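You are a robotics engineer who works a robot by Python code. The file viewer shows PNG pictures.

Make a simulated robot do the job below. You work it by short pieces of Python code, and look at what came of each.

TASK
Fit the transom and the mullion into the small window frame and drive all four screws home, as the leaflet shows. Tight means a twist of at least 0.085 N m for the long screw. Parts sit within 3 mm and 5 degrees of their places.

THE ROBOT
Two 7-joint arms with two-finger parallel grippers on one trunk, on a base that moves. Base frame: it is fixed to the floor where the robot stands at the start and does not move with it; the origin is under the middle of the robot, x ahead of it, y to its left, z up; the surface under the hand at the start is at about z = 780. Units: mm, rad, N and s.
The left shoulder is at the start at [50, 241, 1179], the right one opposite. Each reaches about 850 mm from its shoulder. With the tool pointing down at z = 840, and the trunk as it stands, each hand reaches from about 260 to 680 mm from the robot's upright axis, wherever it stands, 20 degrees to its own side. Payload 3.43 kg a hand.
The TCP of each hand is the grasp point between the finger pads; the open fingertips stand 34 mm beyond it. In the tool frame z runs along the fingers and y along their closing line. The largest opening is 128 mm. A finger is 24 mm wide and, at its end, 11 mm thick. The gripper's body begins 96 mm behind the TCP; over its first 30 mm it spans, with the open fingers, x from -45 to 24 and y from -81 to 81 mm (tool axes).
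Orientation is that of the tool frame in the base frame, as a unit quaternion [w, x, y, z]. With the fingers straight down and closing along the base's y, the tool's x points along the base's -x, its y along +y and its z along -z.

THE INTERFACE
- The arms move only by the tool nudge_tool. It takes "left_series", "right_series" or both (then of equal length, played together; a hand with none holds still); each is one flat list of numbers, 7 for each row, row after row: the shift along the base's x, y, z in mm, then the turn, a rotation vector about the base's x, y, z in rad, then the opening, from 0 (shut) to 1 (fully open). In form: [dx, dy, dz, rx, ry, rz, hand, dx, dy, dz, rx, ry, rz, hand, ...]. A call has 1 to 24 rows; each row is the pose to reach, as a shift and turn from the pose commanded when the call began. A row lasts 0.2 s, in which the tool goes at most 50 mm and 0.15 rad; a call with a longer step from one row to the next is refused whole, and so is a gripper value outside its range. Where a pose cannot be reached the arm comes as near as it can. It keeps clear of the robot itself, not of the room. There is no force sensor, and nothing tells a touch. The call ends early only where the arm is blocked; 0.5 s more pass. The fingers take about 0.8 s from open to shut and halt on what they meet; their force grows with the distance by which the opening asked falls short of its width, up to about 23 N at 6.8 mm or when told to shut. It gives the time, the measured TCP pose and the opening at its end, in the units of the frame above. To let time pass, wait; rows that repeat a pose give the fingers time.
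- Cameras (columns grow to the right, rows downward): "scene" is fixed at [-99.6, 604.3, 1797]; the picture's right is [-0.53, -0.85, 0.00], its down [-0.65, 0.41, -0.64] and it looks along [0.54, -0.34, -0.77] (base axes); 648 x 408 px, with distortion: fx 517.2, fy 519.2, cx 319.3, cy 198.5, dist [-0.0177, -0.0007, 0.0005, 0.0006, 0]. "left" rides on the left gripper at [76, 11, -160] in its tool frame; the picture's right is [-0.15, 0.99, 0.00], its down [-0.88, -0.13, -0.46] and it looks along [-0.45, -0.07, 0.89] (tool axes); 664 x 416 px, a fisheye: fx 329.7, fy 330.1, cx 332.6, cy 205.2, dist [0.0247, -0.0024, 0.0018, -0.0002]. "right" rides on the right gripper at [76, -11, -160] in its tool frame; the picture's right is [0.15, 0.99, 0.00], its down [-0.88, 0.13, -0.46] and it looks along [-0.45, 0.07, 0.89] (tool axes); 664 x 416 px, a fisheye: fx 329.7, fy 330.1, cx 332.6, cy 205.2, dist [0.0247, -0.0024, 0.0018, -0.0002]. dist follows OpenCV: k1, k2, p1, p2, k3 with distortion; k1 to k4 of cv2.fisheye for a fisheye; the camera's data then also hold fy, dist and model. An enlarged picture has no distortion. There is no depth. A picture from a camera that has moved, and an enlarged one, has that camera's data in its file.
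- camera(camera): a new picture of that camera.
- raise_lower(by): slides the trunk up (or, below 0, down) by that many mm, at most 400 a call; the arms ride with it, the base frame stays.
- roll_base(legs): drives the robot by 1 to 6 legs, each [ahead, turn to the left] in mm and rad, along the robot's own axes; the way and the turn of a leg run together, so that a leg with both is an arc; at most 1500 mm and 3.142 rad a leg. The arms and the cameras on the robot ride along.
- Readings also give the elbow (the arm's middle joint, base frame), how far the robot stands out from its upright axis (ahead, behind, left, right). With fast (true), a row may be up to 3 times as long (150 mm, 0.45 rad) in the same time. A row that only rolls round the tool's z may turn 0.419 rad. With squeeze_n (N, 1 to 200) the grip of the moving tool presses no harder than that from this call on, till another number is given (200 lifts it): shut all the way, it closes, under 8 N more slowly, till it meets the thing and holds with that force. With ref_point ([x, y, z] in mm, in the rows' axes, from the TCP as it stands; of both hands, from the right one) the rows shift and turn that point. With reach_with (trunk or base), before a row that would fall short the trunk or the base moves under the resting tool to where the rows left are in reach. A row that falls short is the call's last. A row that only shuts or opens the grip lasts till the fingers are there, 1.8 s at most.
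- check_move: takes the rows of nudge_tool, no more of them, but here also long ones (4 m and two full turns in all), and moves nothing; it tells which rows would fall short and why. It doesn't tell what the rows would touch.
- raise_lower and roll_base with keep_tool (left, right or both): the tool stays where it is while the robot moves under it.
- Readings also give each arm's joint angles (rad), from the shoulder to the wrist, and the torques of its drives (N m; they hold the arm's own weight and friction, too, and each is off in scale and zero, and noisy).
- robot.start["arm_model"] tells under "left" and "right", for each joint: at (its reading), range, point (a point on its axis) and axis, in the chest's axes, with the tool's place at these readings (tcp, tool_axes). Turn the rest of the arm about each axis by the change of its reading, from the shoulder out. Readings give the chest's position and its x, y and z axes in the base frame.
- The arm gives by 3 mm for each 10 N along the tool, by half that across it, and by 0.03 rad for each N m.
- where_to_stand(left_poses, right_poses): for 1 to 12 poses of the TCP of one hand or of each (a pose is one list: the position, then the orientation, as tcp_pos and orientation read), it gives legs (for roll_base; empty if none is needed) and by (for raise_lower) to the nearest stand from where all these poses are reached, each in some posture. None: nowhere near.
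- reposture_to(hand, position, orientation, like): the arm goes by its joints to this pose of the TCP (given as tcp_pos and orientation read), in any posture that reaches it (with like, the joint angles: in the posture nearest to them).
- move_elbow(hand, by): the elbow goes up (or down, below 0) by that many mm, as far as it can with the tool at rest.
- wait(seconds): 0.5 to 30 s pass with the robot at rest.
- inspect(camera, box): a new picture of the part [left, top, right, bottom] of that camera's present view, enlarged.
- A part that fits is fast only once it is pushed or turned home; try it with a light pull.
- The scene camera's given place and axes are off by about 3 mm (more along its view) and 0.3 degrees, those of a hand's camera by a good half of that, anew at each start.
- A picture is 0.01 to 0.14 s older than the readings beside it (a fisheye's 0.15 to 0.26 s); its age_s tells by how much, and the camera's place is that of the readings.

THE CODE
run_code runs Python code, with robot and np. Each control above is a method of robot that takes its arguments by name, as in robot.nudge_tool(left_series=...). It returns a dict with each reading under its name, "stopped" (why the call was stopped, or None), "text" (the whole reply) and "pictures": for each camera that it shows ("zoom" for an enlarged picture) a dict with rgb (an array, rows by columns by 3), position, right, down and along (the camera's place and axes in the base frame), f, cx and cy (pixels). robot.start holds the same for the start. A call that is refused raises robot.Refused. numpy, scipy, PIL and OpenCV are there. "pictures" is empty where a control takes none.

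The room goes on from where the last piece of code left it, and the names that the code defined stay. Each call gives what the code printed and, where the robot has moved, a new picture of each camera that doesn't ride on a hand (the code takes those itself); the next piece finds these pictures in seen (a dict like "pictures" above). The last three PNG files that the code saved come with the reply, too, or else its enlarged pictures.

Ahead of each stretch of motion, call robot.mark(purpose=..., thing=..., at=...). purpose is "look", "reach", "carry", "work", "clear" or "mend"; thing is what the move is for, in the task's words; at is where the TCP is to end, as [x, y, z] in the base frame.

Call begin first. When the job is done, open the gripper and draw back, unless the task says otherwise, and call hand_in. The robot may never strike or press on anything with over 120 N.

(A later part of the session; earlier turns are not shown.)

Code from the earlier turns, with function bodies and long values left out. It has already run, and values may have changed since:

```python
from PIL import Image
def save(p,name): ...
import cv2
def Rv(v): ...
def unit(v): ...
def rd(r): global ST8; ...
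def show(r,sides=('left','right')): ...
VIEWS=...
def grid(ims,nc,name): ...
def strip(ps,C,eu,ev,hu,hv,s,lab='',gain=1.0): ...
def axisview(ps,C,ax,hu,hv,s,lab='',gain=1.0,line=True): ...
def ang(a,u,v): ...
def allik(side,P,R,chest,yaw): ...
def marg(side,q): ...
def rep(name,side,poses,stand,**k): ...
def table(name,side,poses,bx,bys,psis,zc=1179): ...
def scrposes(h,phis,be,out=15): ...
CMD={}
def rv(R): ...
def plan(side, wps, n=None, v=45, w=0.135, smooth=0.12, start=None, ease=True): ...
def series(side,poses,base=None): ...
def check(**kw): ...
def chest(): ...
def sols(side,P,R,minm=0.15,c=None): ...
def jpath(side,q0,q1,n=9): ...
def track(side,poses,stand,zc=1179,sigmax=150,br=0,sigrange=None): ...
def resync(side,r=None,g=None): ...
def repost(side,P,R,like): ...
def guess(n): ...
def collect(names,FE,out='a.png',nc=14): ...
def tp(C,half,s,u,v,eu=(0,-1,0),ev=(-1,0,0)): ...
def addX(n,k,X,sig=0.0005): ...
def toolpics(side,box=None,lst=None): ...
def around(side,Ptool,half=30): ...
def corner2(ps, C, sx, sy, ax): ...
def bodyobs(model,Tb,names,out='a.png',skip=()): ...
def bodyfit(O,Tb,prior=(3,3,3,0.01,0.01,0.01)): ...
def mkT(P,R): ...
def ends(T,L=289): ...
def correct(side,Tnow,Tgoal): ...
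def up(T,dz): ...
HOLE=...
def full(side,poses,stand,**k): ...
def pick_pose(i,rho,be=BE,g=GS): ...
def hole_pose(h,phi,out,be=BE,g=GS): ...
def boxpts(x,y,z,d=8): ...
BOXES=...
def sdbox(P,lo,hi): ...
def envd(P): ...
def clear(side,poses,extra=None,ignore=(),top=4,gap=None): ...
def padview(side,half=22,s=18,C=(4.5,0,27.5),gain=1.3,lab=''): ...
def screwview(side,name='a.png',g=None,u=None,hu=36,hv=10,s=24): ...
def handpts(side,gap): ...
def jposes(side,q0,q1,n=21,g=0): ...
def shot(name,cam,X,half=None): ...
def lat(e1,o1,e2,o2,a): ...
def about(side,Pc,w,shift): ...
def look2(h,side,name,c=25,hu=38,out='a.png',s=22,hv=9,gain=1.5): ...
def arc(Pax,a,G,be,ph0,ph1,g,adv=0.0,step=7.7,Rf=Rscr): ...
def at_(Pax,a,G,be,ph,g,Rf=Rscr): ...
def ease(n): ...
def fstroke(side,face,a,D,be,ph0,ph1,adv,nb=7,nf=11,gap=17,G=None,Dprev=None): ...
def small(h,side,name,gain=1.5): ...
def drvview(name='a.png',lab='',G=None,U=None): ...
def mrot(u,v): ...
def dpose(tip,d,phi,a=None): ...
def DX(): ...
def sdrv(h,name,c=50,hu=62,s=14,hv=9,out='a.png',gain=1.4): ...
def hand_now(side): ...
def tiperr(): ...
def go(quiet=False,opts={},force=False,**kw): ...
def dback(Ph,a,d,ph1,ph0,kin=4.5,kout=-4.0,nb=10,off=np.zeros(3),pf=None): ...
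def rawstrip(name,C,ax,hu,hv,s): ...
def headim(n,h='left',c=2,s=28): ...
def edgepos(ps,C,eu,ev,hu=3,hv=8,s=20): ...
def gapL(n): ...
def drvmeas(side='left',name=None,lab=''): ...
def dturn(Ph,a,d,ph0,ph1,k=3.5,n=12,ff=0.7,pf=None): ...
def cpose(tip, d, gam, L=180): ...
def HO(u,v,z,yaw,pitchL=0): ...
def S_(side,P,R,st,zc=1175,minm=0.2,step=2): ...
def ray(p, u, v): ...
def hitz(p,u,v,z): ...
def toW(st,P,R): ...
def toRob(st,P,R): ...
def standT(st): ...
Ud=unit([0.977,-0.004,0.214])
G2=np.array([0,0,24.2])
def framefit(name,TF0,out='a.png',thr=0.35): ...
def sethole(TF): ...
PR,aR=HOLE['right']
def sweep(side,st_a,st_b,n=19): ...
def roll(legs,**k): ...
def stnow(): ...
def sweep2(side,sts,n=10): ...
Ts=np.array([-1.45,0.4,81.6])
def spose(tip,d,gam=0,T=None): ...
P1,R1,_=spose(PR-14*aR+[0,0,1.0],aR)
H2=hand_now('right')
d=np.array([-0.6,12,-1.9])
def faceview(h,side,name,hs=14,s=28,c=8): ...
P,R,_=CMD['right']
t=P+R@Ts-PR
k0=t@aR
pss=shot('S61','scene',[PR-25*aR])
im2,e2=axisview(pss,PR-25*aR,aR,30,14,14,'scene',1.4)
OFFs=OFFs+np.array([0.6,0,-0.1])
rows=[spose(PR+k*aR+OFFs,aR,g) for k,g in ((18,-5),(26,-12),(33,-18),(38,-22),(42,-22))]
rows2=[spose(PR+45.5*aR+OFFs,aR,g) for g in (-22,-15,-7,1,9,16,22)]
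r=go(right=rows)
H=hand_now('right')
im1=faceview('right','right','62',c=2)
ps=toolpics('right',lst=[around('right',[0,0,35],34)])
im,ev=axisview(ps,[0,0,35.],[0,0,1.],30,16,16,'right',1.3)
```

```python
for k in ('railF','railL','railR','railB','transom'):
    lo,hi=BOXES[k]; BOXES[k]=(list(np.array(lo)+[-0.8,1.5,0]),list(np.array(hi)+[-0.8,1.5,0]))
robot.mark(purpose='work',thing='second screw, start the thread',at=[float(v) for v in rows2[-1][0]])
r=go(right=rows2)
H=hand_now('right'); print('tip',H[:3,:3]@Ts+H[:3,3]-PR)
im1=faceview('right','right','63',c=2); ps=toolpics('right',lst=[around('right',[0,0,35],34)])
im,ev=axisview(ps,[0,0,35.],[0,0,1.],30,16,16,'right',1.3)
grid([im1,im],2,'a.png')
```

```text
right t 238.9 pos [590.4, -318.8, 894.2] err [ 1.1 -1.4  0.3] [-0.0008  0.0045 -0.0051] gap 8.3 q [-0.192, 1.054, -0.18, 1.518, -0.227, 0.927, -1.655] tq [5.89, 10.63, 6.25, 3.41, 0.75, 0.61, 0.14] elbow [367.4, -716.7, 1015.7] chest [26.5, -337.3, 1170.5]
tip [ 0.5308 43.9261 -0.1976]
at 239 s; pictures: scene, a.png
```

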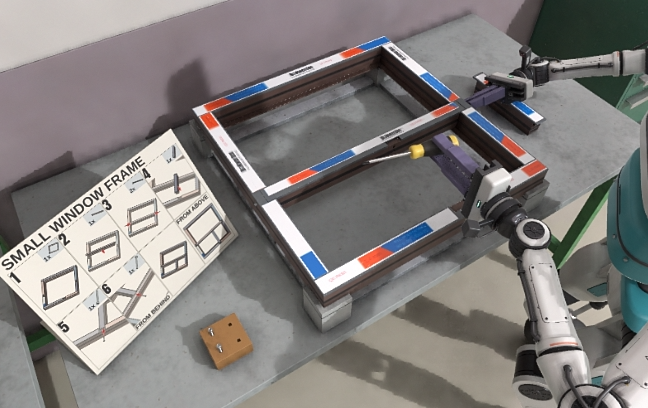

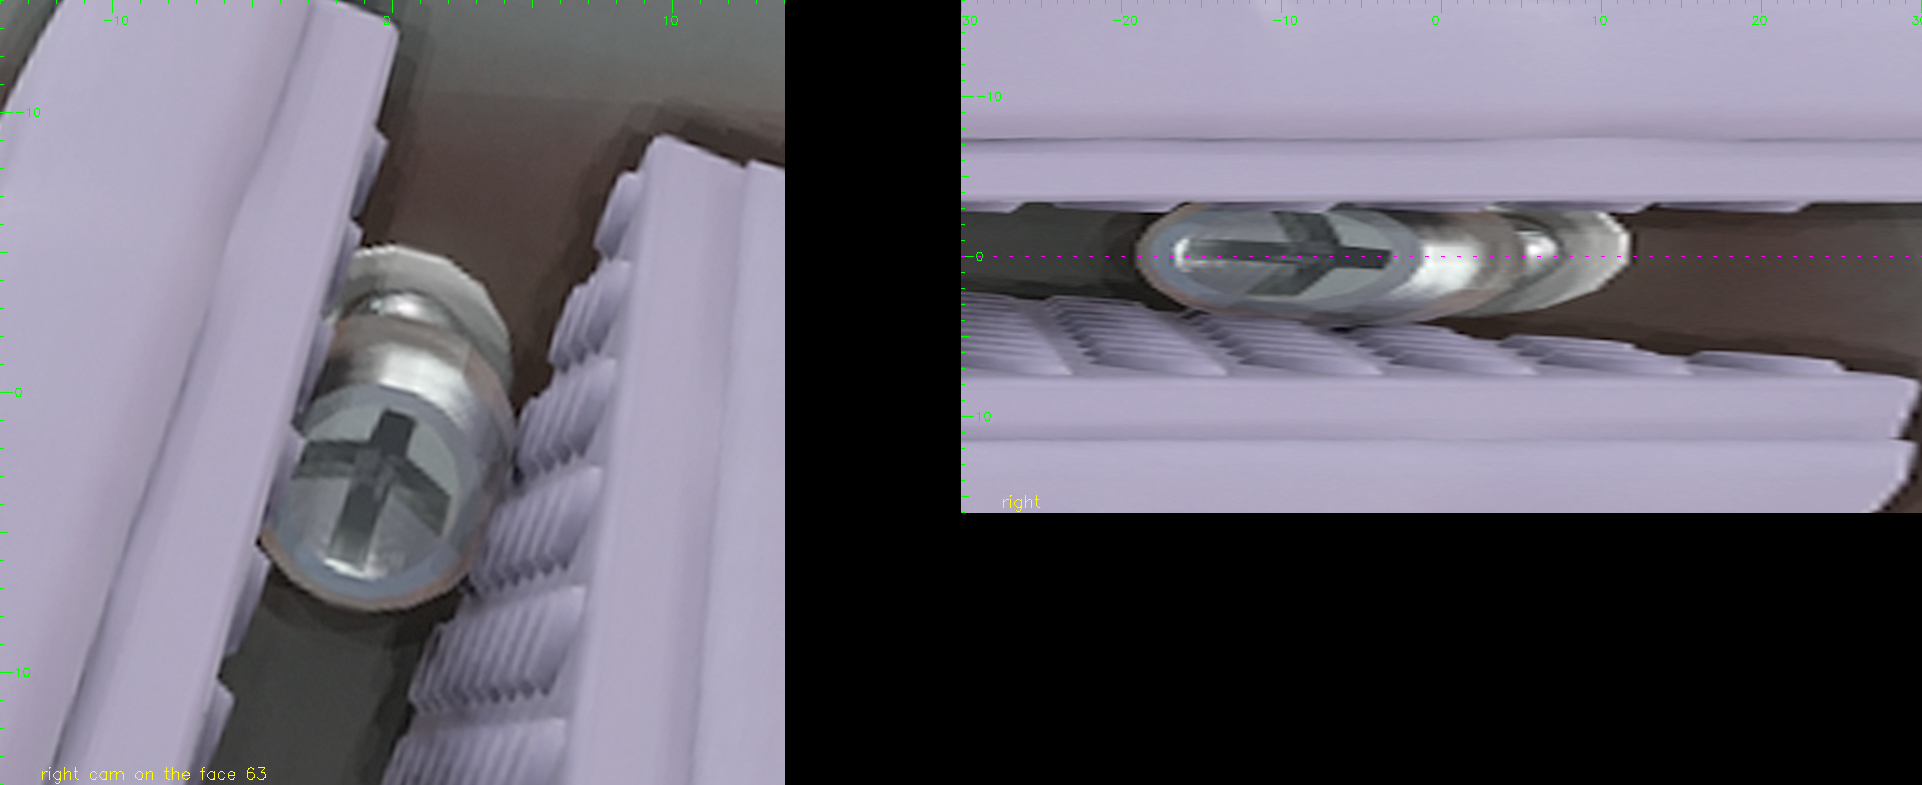

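```python
def hopose(Pr,d=np.array([0,1.,0]),gam=0):
    _,RR,_=cpose([0,0,0],d,gam)
    # left: driver axis along d, left tool y along the right tool x
    yl=RR[:,0]; Bw=np.array([d,yl,np.cross(d,yl)]).T; yt=unit(np.array([0,1.,0])-Ud*Ud[1]); Bt=np.array([Ud,yt,np.cross(Ud,yt)]).T; RL=Bw@Bt.T
    PL=np.array(Pr,float)+18*d-RL@G2; return (PL,RL),(np.array(Pr,float),RR)
for Pr in ([585,-130,1030],[540,-130,1030],[500,-130,1030],[500,-80,1030],[460,-80,1040]):
    (PL,RL),(PRh,RRh)=hopose(Pr)
    sl=sols('left',PL,RL,0.0); sr=sols('right',PRh,RRh,0.0)
    print(Pr,'L',[(np.round(q,2).tolist(),round(m,2)) for q,m,sg in sl if round(sg)==-114],'R',[(np.round(q,2).tolist(),round(m,2)) for q,m,sg in sr if round(sg)==108])
    rows=plan('left',[(PL,RL,0)]); c=robot.check_move(left_series=series('left',rows)); print('   ',c['text'][:150])
```

```text
[585, -130, 1030] L [([1.04, 0.09, -1.49, 1.68, -0.48, -1.11, -0.09], np.float64(0.49))] R [([0.59, 1.02, -0.74, 1.76, -0.51, 0.39, -1.52], np.float64(1.42)), ([0.59, 1.02, -0.74, 1.76, 2.64, -0.39, 1.62], np.float64(0.23))]
    every row is in reach
[540, -130, 1030] L [([1.02, 0.18, -1.52, 1.87, -0.5, -1.21, -0.11], np.float64(0.58))] R [([0.48, 1.04, -0.69, 1.93, -0.61, 0.27, -1.44], np.float64(1.44)), ([0.48, 1.04, -0.69, 1.93, 2.53, -0.27, 1.7], np.float64(0.33))]
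    every row is in reach
[500, -130, 1030] L [([0.99, 0.26, -1.55, 2.02, -0.53, -1.29, -0.13], np.float64(0.66))] R [([0.41, 1.05, -0.68, 2.07, -0.8, 0.17, -1.28], np.float64(1.45)), ([0.41, 1.05, -0.68, 2.07, 2.34, -0.17, 1.86], np.float64(0.52))]
    every row is in reach
[500, -80, 1030] L [([0.96, 0.39, -1.46, 2.03, -0.51, -1.14, -0.14], np.float64(0.79))] R [([0.67, 0.95, -0.95, 1.98, -1.04, 0.08, -1.02], np.float64(1.36)), ([0.67, 0.95, -0.95, 1.98, 2.1, -0.08, 2.12], np.float64(0.76))]
    every row is in reach
[460, -80, 1040] L [([0.94, 0.47, -1.47, 2.19, 2.63, 1.22, 2.97], np.float64(0.03)), ([0.94, 0.47, -1.47, 2.19, -0.52, -1.22, -0.17], np.float64(0.79))] R [([0.68, 0.96, -0.99, 2.12, -2.85, 0.1, 0.77], np.float64(0.01)), ([0.68, 0.96, -0.99, 2.12, 0.29, -0.1, -2.37], np.float64(0.63))]
    every row is in reach
at 239 s; pictures: scene
```

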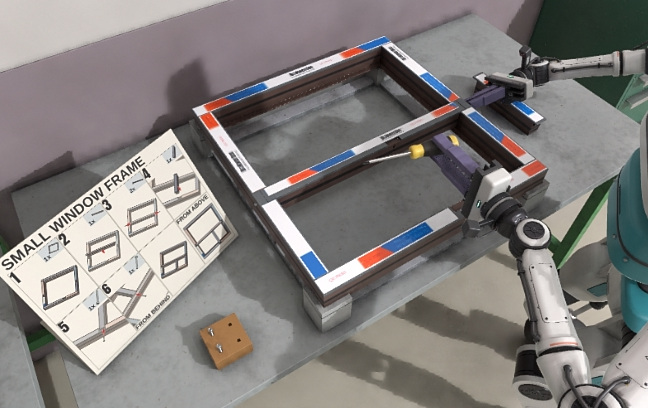

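```python
(PL,RL),(PRh,RRh)=hopose([585,-130,1030])
P,R,_=CMD['right']; o1=22/128; o2=46/128
rowsR=[(P-aR*1.0,R,o1)]
w=(P-aR*22+[0,0,14],Rv(rv(RRh@R.T)*0.6)@R,o1)
rowsR+=plan('right',[w,(np.array([588,-335,985.]),RRh,o2),(PRh-[0,72,0],RRh,o2)],start=rowsR[0],n=10,smooth=0.07)
rowsL=[tuple(CMD['left'])]+plan('left',[(PL,RL,0)],n=10)
clear('right',rowsR,top=4); clear('left',rowsL,extra=DX(),gap=32)
fin=plan('right',[(PRh,RRh,o2)],start=rowsR[-1],n=5)
c=check(left=rowsL+[rowsL[-1]]*5,right=rowsR+fin)
```

```text
[((2.7, 0), ('finger', 'railR')), ((7.8, 0), ('body', 'mullion0')), ((18.9, 0), ('neck', 'mullion0')), ((31.7, 0), ('wrist', 'mullion0'))]
[((60.4, 7), ('body', 'railF')), ((67.8, 10), ('wrist', 'railF')), ((82.1, 9), ('neck', 'railF')), ((87.1, 10), ('finger', 'transom'))]
every row is in reach
at 239 s; pictures: scene
```

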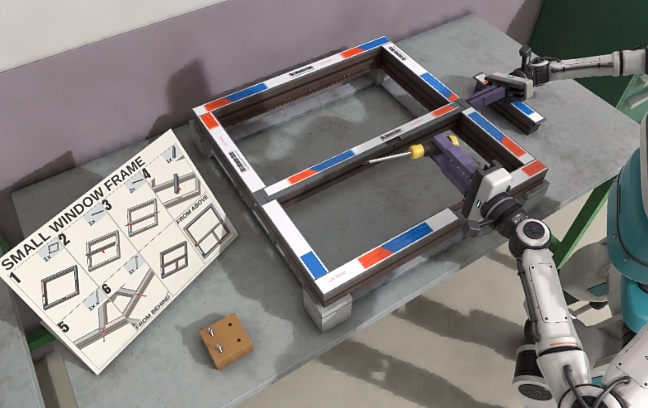

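```python
rowsR[0]=(P,R,o1)
robot.mark(purpose='reach',thing='screwdriver, handed from the left hand to the right',at=[float(v) for v in PRh])
r=go(left=rowsL,right=rowsR)
HL=hand_now('left'); HR=hand_now('right'); X=np.linalg.inv(HR)@HL
print('driver G2 in right tool',X[:3,:3]@G2+X[:3,3],'dir',X[:3,:3]@Ud,'left y in right tool',X[:3,1])
ps=toolpics('right',lst=[around('right',[0,0,90],70)]); save(ps[0],'a.png')
pss=shot('S64','scene',[PRh+[0,-20,0],PRh+[0,90,0],PR-20*aR]); im,e=axisview(pss,PRh+[0,50,0],[0,1,0],140,45,6,'scene',1.2); Image.fromarray(im).save('b.png'); print(e)
```

```text
left t 242.5 pos [563.6, -117.4, 1029.6] err [ 2.2 -0.2 -0.4] [-0.0009 -0.0007 -0.0043] gap 31.8 q [0.616, -0.047, -1.047, 1.669, 2.515, 0.85, 2.578] tq [9.14, -4.19, 4.4, 7.35, -0.85, -1.19, -0.2] elbow [87.6, -25.8, 922.1] chest [26.4, -337.2, 1169.5]
right t 242.5 pos [585.6, -202.1, 1030.1] err [ 0.6 -0.1  0.1] [ 0.006  0.002 -0.004] gap 45.2 q [0.239, 1.147, -0.403, 1.833, -0.384, 0.517, -1.621] tq [8.33, 8.57, 7.72, 2.69, 0.56, -0.04, 0.14] elbow [422.0, -691.4, 1041.3] chest [26.4, -337.2, 1169.5]
driver G2 in right tool [-2.3818  1.6726 90.6852] dir [-0.0056  0.0012  1.    ] left y in right tool [ 1.     -0.0019  0.0016]
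[ 0.7436 -0.      0.6686]
at 243 s; pictures: scene, a.png, b.png
```

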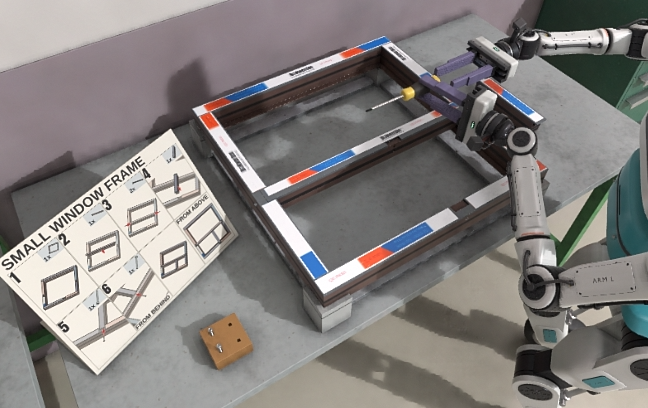

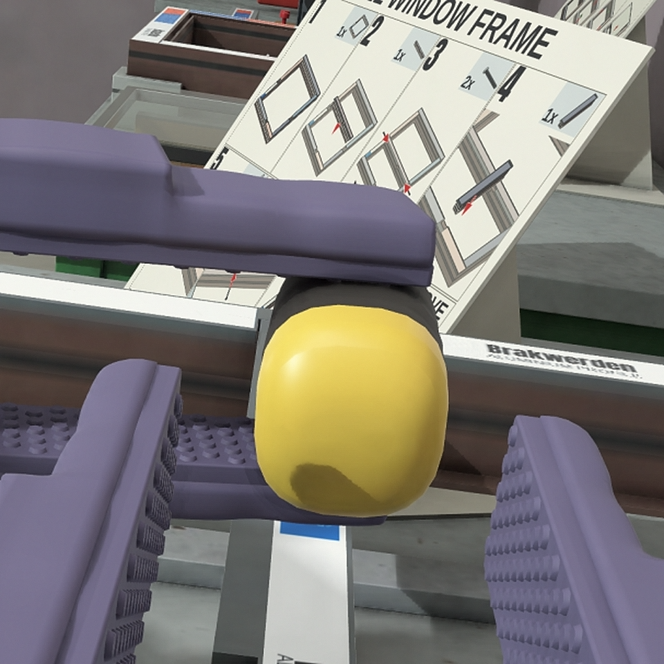

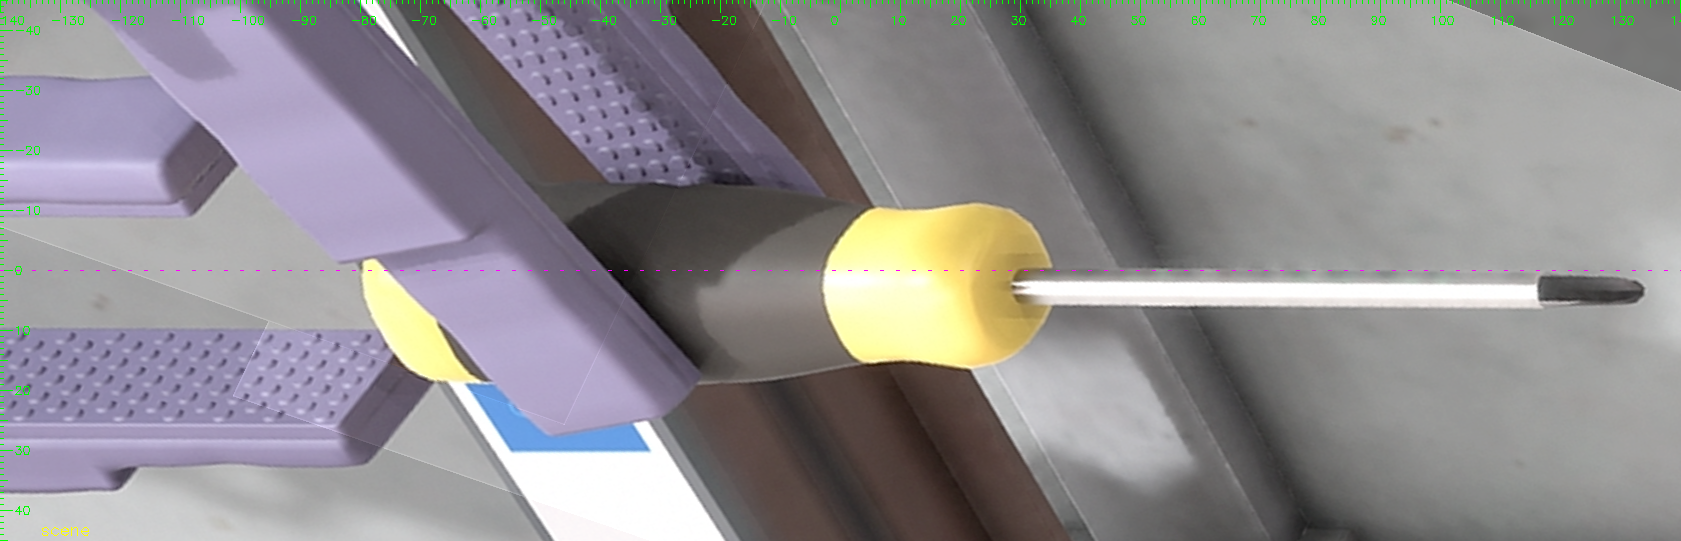

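```python
ps=toolpics('right',lst=[around('right',[0,0,80],50)])
im1=strip(ps,[0,0,77.],[0,1,0],[-1,0,0],34,34,12,'plane z=77: u=+y, v=-x',1.3); im2=strip(ps,[0,0,60.],[0,1,0],[-1,0,0],34,34,12,'plane z=60',1.3); grid([im1,im2],2,'a.png')
psl=toolpics('left',lst=[around('left',G2-50*Ud,60)]); im=strip(psl,G2-45*Ud,Ud,[0,1,0],45,34,14,'left cam: u along the driver from -45, v=+y (up)',1.3); Image.fromarray(im).save('b.png')
```

```text
at 243 s; pictures: a.png, b.png
```

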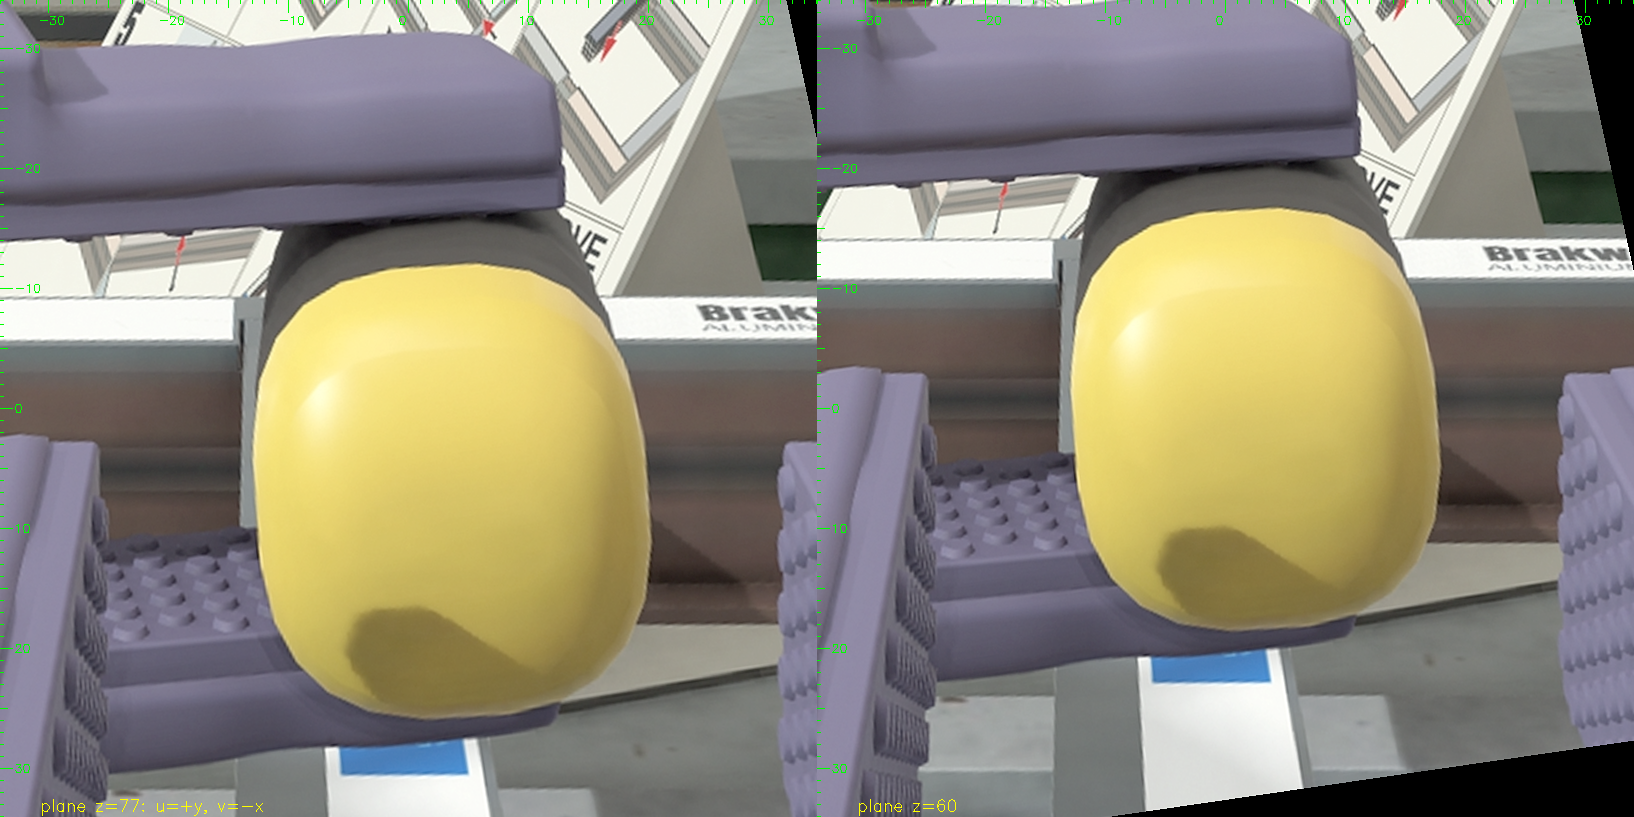

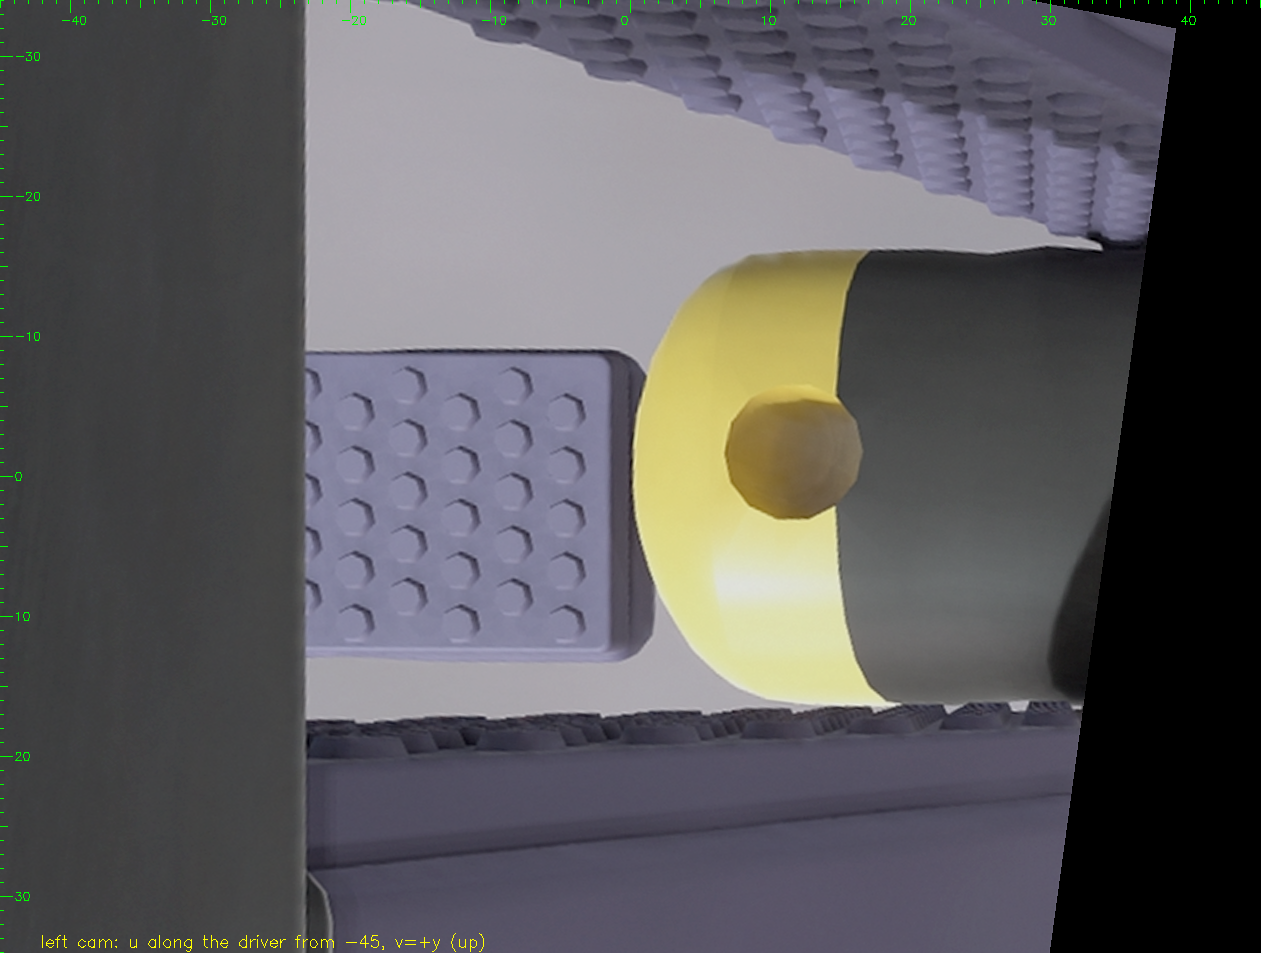

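```python
P,R,g=CMD['right']; Pt=P+[2.6,72.5,-1.4]
rows=[(P+[2.2,8,-1.3],R,g)]+[(Pt-[0,k,0],R,g) for k in (48,28,10,0)]
robot.mark(purpose='reach',thing='screwdriver, handed from the left hand to the right',at=[float(v) for v in Pt])
r=go(right=rows)
ps=toolpics('right',lst=[around('right',[0,0,30],70)])
im1=strip(ps,[0,0,-12.],[0,1,0],[-1,0,0],40,40,9,'plane z=-12: u=+y, v=-x',1.3)
psl=toolpics('left',lst=[around('left',G2-10*Ud,75)]); im=strip(psl,G2-10*Ud,Ud,[0,1,0],50,40,9,'left cam',1.3); grid([im1,im],2,'a.png')
HL=hand_now('left'); HR=hand_now('right'); X=np.linalg.inv(HR)@HL
print('driver G2 in right tool',X[:3,:3]@G2+X[:3,3],'dir',X[:3,:3]@Ud)
```

```text
right t 243.9 pos [588.1, -130.4, 1029.6] err [ 0.5 -0.9  1. ] [0.004 0.002 0.002] gap 45.2 q [0.55, 0.99, -0.677, 1.745, -0.572, 0.415, -1.473] tq [10.19, 6.83, 7.87, 3.26, 0.46, -0.3, 0.16] elbow [449.6, -636.2, 1023.9] chest [26.4, -337.2, 1169.5]
driver G2 in right tool [-0.7622 -1.0001 18.0144] dir [-0.0048  0.0027  1.    ]
at 244 s; pictures: scene, a.png
```

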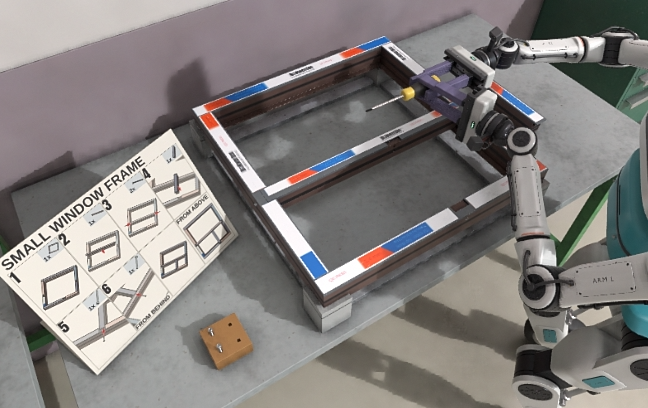

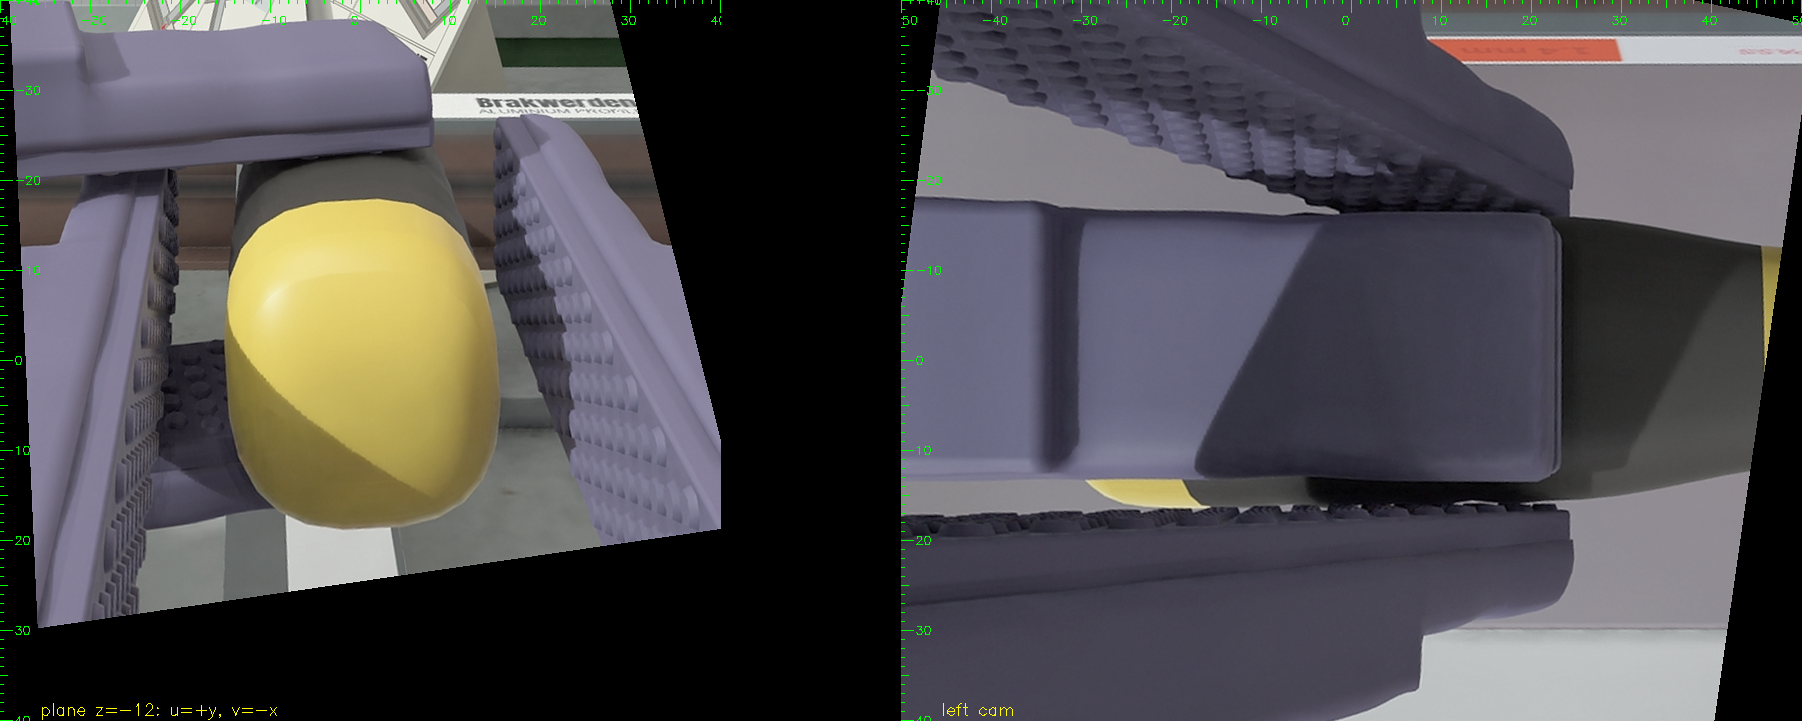

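```python
P,R,g=CMD['right']
r=go(right=[(P,R,0)])
if 28<ST8['right_finger_gap']<35:
    Pl,Rl,_=CMD['left']; o=50/128
    robot.mark(purpose='clear',thing='left hand off the screwdriver',at=[float(v) for v in Pl-85*Rl[:,2]])
    r=go(left=[(Pl,Rl,o)]+[(Pl-k*Rl[:,2],Rl,o) for k in (20,50,75,85)])
ps=toolpics('right',lst=[around('right',[0,0,130],34),around('right',[0,0,20],50)])
im,ev=axisview(ps,[0,0,110.],[0,0,1.],95,18,9,'right',1.3)
HR=hand_now('right'); A0=HR[:3,3]; Az=HR[:3,2]
pss=shot('S65','scene',[A0+40*Az,A0+140*Az]); im2,e=axisview(pss,A0+110*Az,Az,95,18,9,'scene',1.2)
psl=shot('L65','left',[A0+k*Az for k in (-10,40,90,140)],half=50); im3,e3=axisview(psl,A0+110*Az,Az,95,18,9,'left',1.2)
grid([im,im2,im3],1,'a.png'); print(ev,HR[:3,:3].T@e,HR[:3,:3].T@e3,ST8['right_finger_gap'])
```

```text
right t 245.0 pos [588.3, -130.5, 1029.4] err [ 0.7 -1.   0.8] [ 0.005  0.003 -0.003] gap 29.5 q [0.552, 0.99, -0.677, 1.745, -0.572, 0.415, -1.473] tq [10.3, 6.15, 7.7, 2.86, 0.43, -0.29, 0.14] elbow [449.6, -636.2, 1023.9] chest [26.4, -337.2, 1169.5]
left t 246.9 pos [480.0, -134.4, 1030.9] err [1.7 1.  1. ] [ 0.0002 -0.0016 -0.0034] gap 50.0 q [0.466, 0.073, -1.114, 1.997, 2.466, 0.997, 2.508] tq [6.68, -3.97, 3.65, 6.24, -0.83, -0.93, -0.13] elbow [33.5, -22.6, 896.9] chest [26.4, -337.2, 1170.2]
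[ 0.1538  0.9881 -0.    ] [0.6744 0.7384 0.    ] [ 0.9987  0.0506 -0.    ] 29.3
at 247 s; pictures: scene, a.png
```

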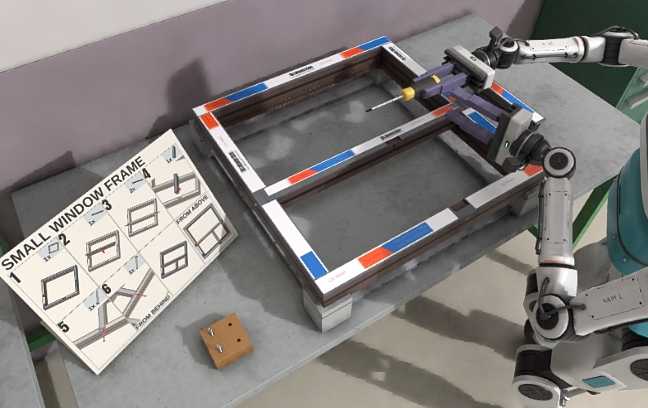

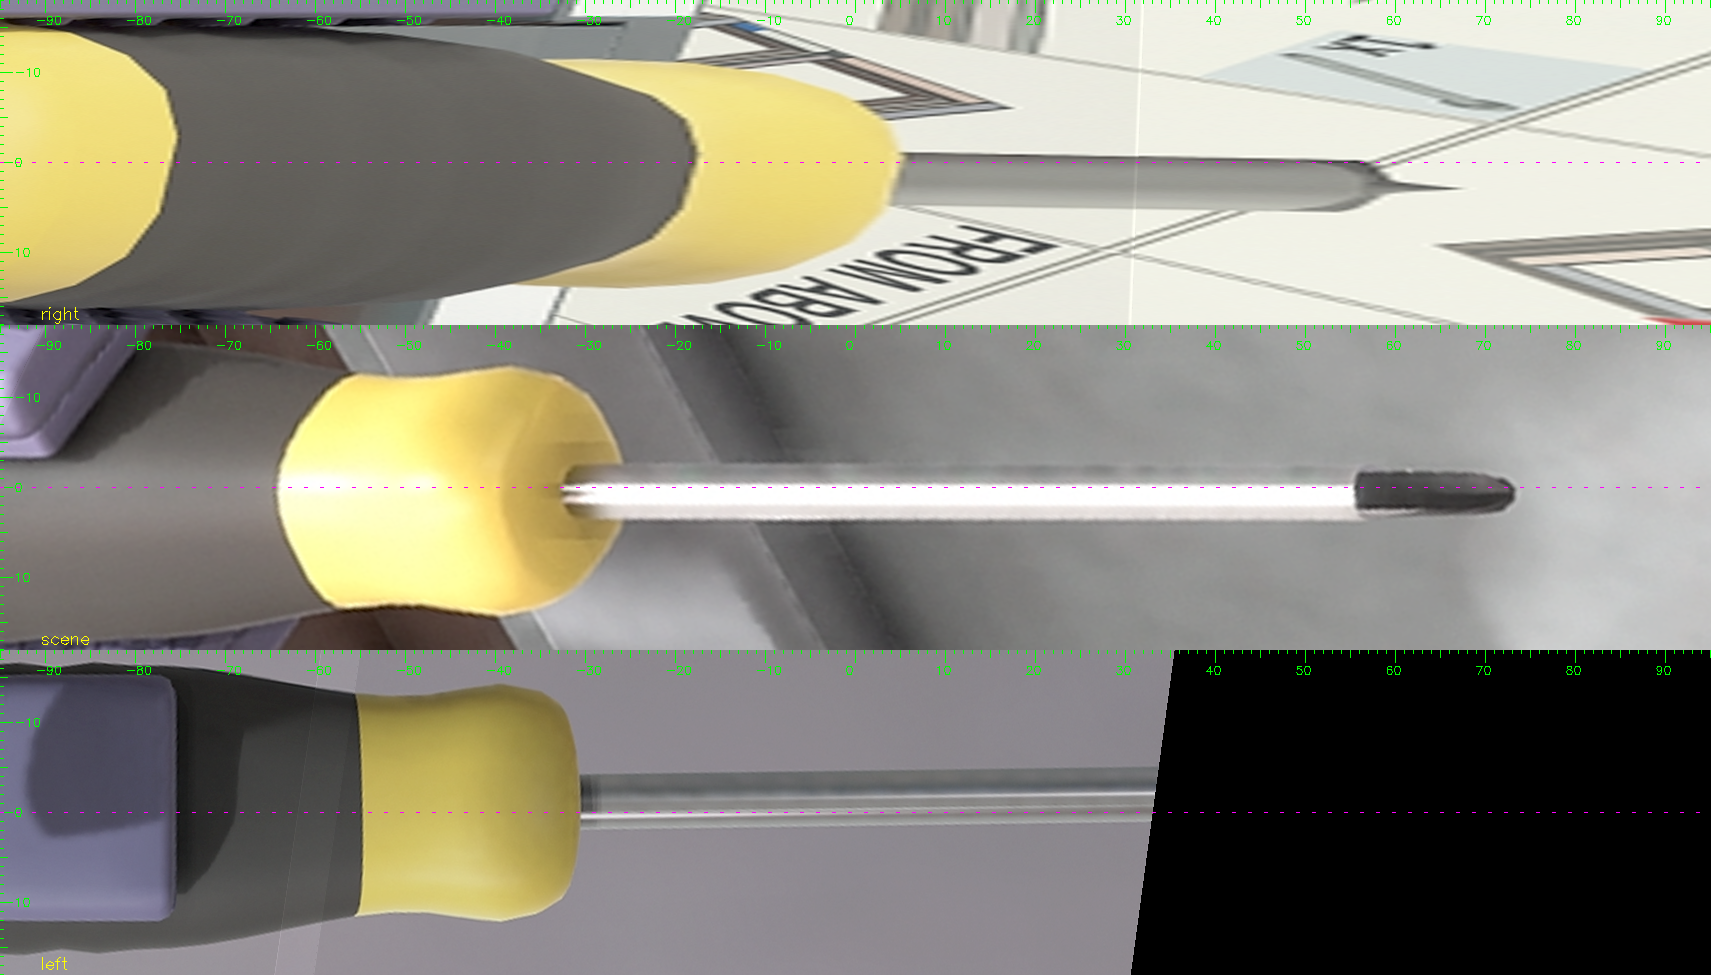

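```python
Tr=np.array([-2.4,3.3,181.3]); Ur=unit([-0.0127,0.017,1])
Cc=HR[:3,3]+HR[:3,:3]@[70,-11,-170]
pss=shot('S66','scene',[Cc],half=50); im=strip(pss,HR[:3,3]+HR[:3,:3]@[60,-11,-170],HR[:3,2],-HR[:3,0],90,80,7,'plane y=-11: u=z+170, v=60-x',1.4); Image.fromarray(im).save('a.png')
save(VIEWS['S66']['ps'][1],'b.png')
pl=robot.camera(camera='left')['pictures']['left']; Image.fromarray(pl['rgb']).resize((1328,832),Image.LANCZOS).save('c.png')
```

```text
at 247 s; pictures: a.png, b.png, c.png
```

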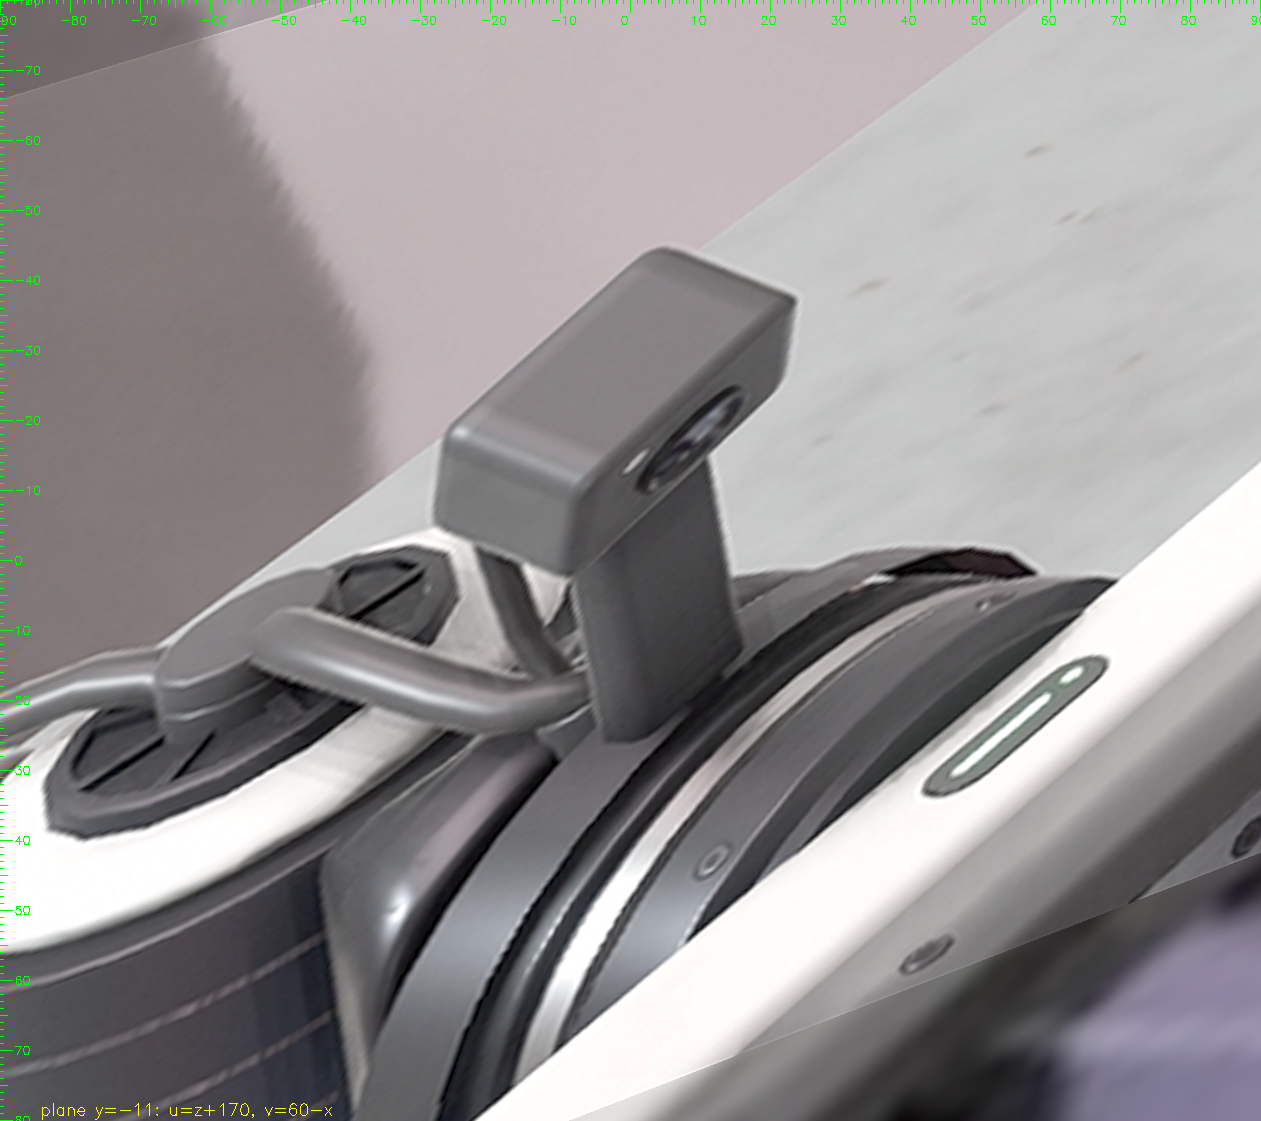

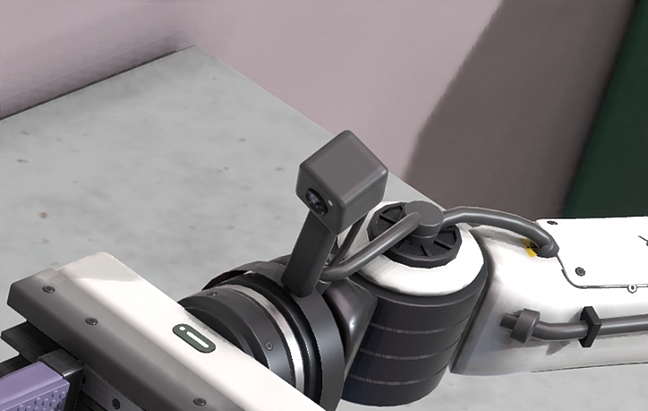

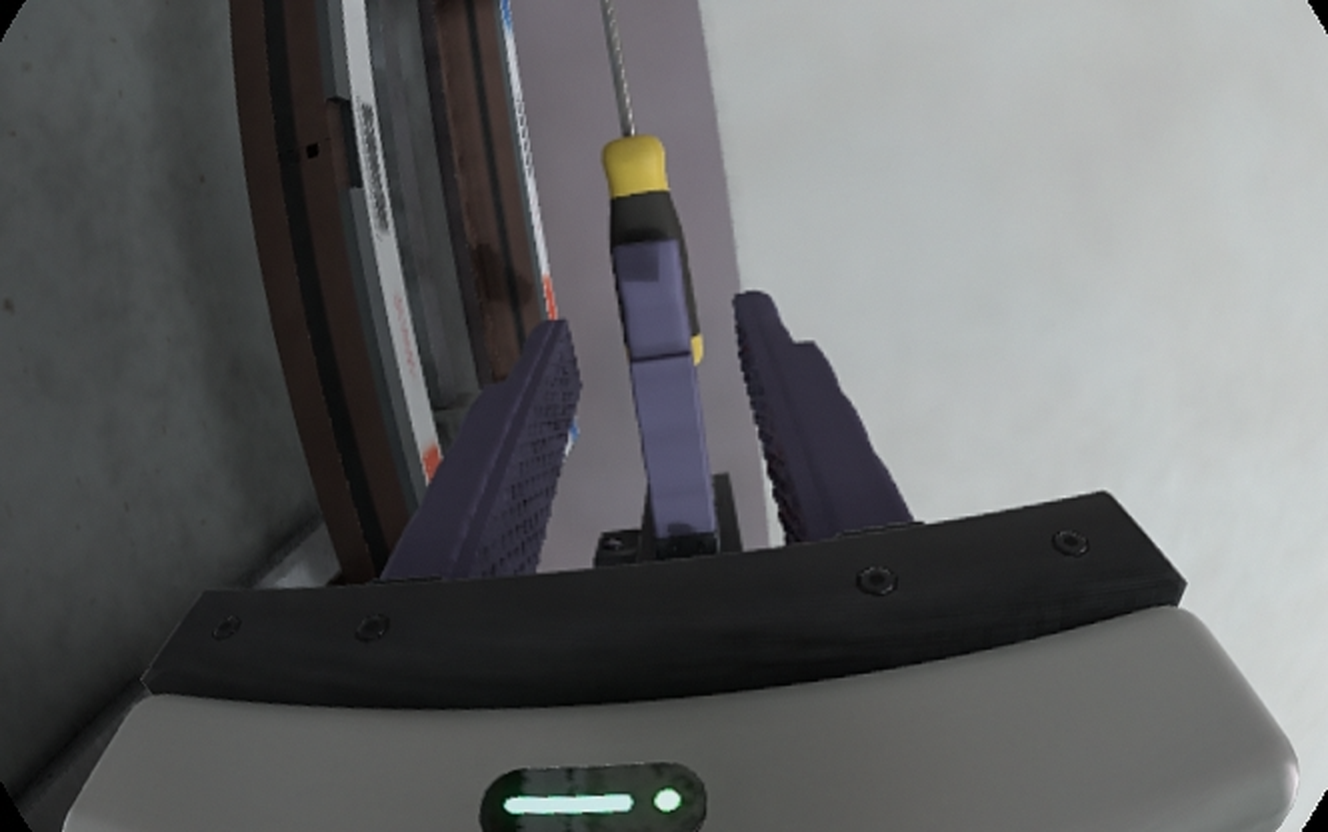

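```python
def kpose(tip,d,gam):
    Uc=unit(Tr-[0,0,-236.]); R=cpose([0,0,0],d,gam)[1]@mrot(np.array([0,0,1.]),Uc).T; return (np.array(tip)-R@Tr,R,0)
def KX(): return {'shaft':(np.array([Tr-k*Ur for k in range(4,101,8)]),3),'collar':(np.array([Tr-k*Ur for k in (112,124,136)]),14),'handle':(np.array([Tr-k*Ur for k in (150,160,170,180,188)]),17)}
dR=unit(aR+[0,0,-np.tan(np.radians(2.0))])
G0=-35
end=kpose(PR-15*aR,dR,G0); print(np.abs(end[1]@unit(Tr-[0,0,-236.])-dR).max())
mid=kpose(PR-30*aR+[0,0,55],dR,G0)
rows=plan('right',[kpose(PR+75*aR+[0,0,110],dR,-22),mid,end],n=13,smooth=0.06)
clear('right',rows,extra=KX(),gap=30,top=5)
clear('right',[kpose(PR-2*aR,dR,g) for g in range(-45,260,10)],extra=KX(),gap=30,top=5,ignore=(('shaft','railR'),))
c=check(right=rows+[kpose(PR-10*aR,dR,g) for g in np.linspace(G0,250,11)])
```

```text
6.938893903907228e-18
[((15.6, 12), ('shaft', 'railR')), ((35.8, 12), ('finger', 'mullion0')), ((47.0, 12), ('handle', 'mullion0')), ((52.2, 12), ('collar', 'mullion0')), ((55.6, 12), ('shaft', 'transom'))]
[((14.8, 23), ('cam', 'table')), ((28.0, 29), ('finger', 'mullion0')), ((42.6, 0), ('shaft', 'transom')), ((45.4, 28), ('handle', 'mullion0')), ((51.9, 29), ('body', 'table'))]
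right hand would fall short: row 22, 23, 24 (row 22: joint 6, 7 at its end (1 is at the shoulder); short by 2.0 mm and 1.361 rad; another posture of the arm reaches the last pose; with reach_with the robot looks for a place from which the rows are in reach)
at 247 s; pictures: scene
```

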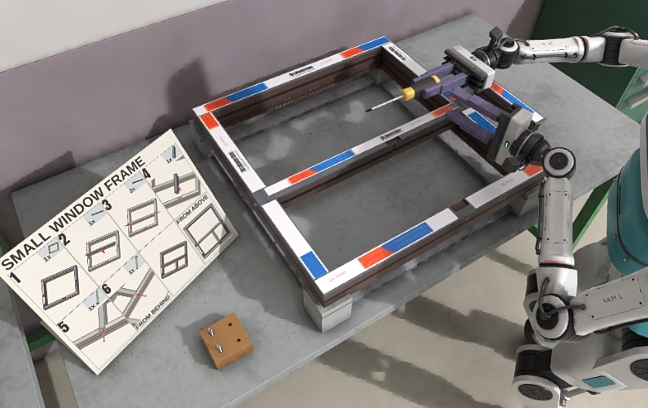

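```python
def series(side,poses,base=None):
    P0,R0_,_=base or CMD[side]; out=[]; prev=np.zeros(3)
    for P,R,g in poses:
        v=rv(R@R0_.T); n=np.linalg.norm(v)
        if n>1e-6: v=min([v,v-2*np.pi*v/n],key=lambda w:np.linalg.norm(w-prev))
        prev=v; out+=[float(x) for x in list(P-P0)+list(v)+[min(1,max(0,g))]]
    return out
c=check(right=rows+[kpose(PR-10*aR,dR,g) for g in np.linspace(G0,250,11)])
```

```text
every row is in reach
at 247 s; pictures: scene
```

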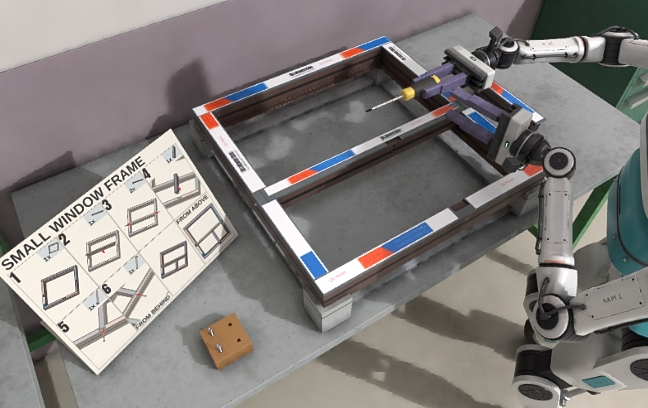

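```python
robot.mark(purpose='carry',thing='screwdriver, to the right screw',at=[float(v) for v in end[0]])
r=go(right=rows)
def ktip(side='right'):
    H=hand_now(side); return H[:3,:3]@Tr+H[:3,3]
def kview(name,z=None,hs=11,s=36):
    # the hand camera's view, on the tool plane through the tip (or at z)
    z=Tr[2] if z is None else z; ps=toolpics('right',lst=[around('right',Tr,34)])
    im=strip(ps,[Tr[0],Tr[1],z],[0,1,0],[-1,0,0],hs,hs,s,name+' u=+y v=-x',1.4); cv2.drawMarker(im,(hs*s,hs*s),(255,0,255),cv2.MARKER_CROSS,16,1); return im
print(ktip()-PR)
im1=kview('67'); pss=shot('S67','scene',[PR-40*aR]); im2,e2=axisview(pss,PR-40*aR,aR,40,14,12,'scene',1.4); grid([im1,im2],2,'a.png'); print(e2)
```

```text
right t 249.9 pos [584.7, -479.0, 899.6] err [-2.6 -1.4 -0.2] [ 0.002   0.0014 -0.0003] gap 29.3 q [-0.541, 0.939, 0.417, 1.321, -0.463, 1.398, -2.492] tq [2.06, 11.52, 7.07, 3.21, 1.16, 0.2, 0.19] elbow [307.0, -747.5, 1009.1] chest [26.7, -337.4, 1170.4]
[ -1.8166 -16.0003   0.5911]
[0.7938 0.001  0.6082]
at 250 s; pictures: scene, a.png
```

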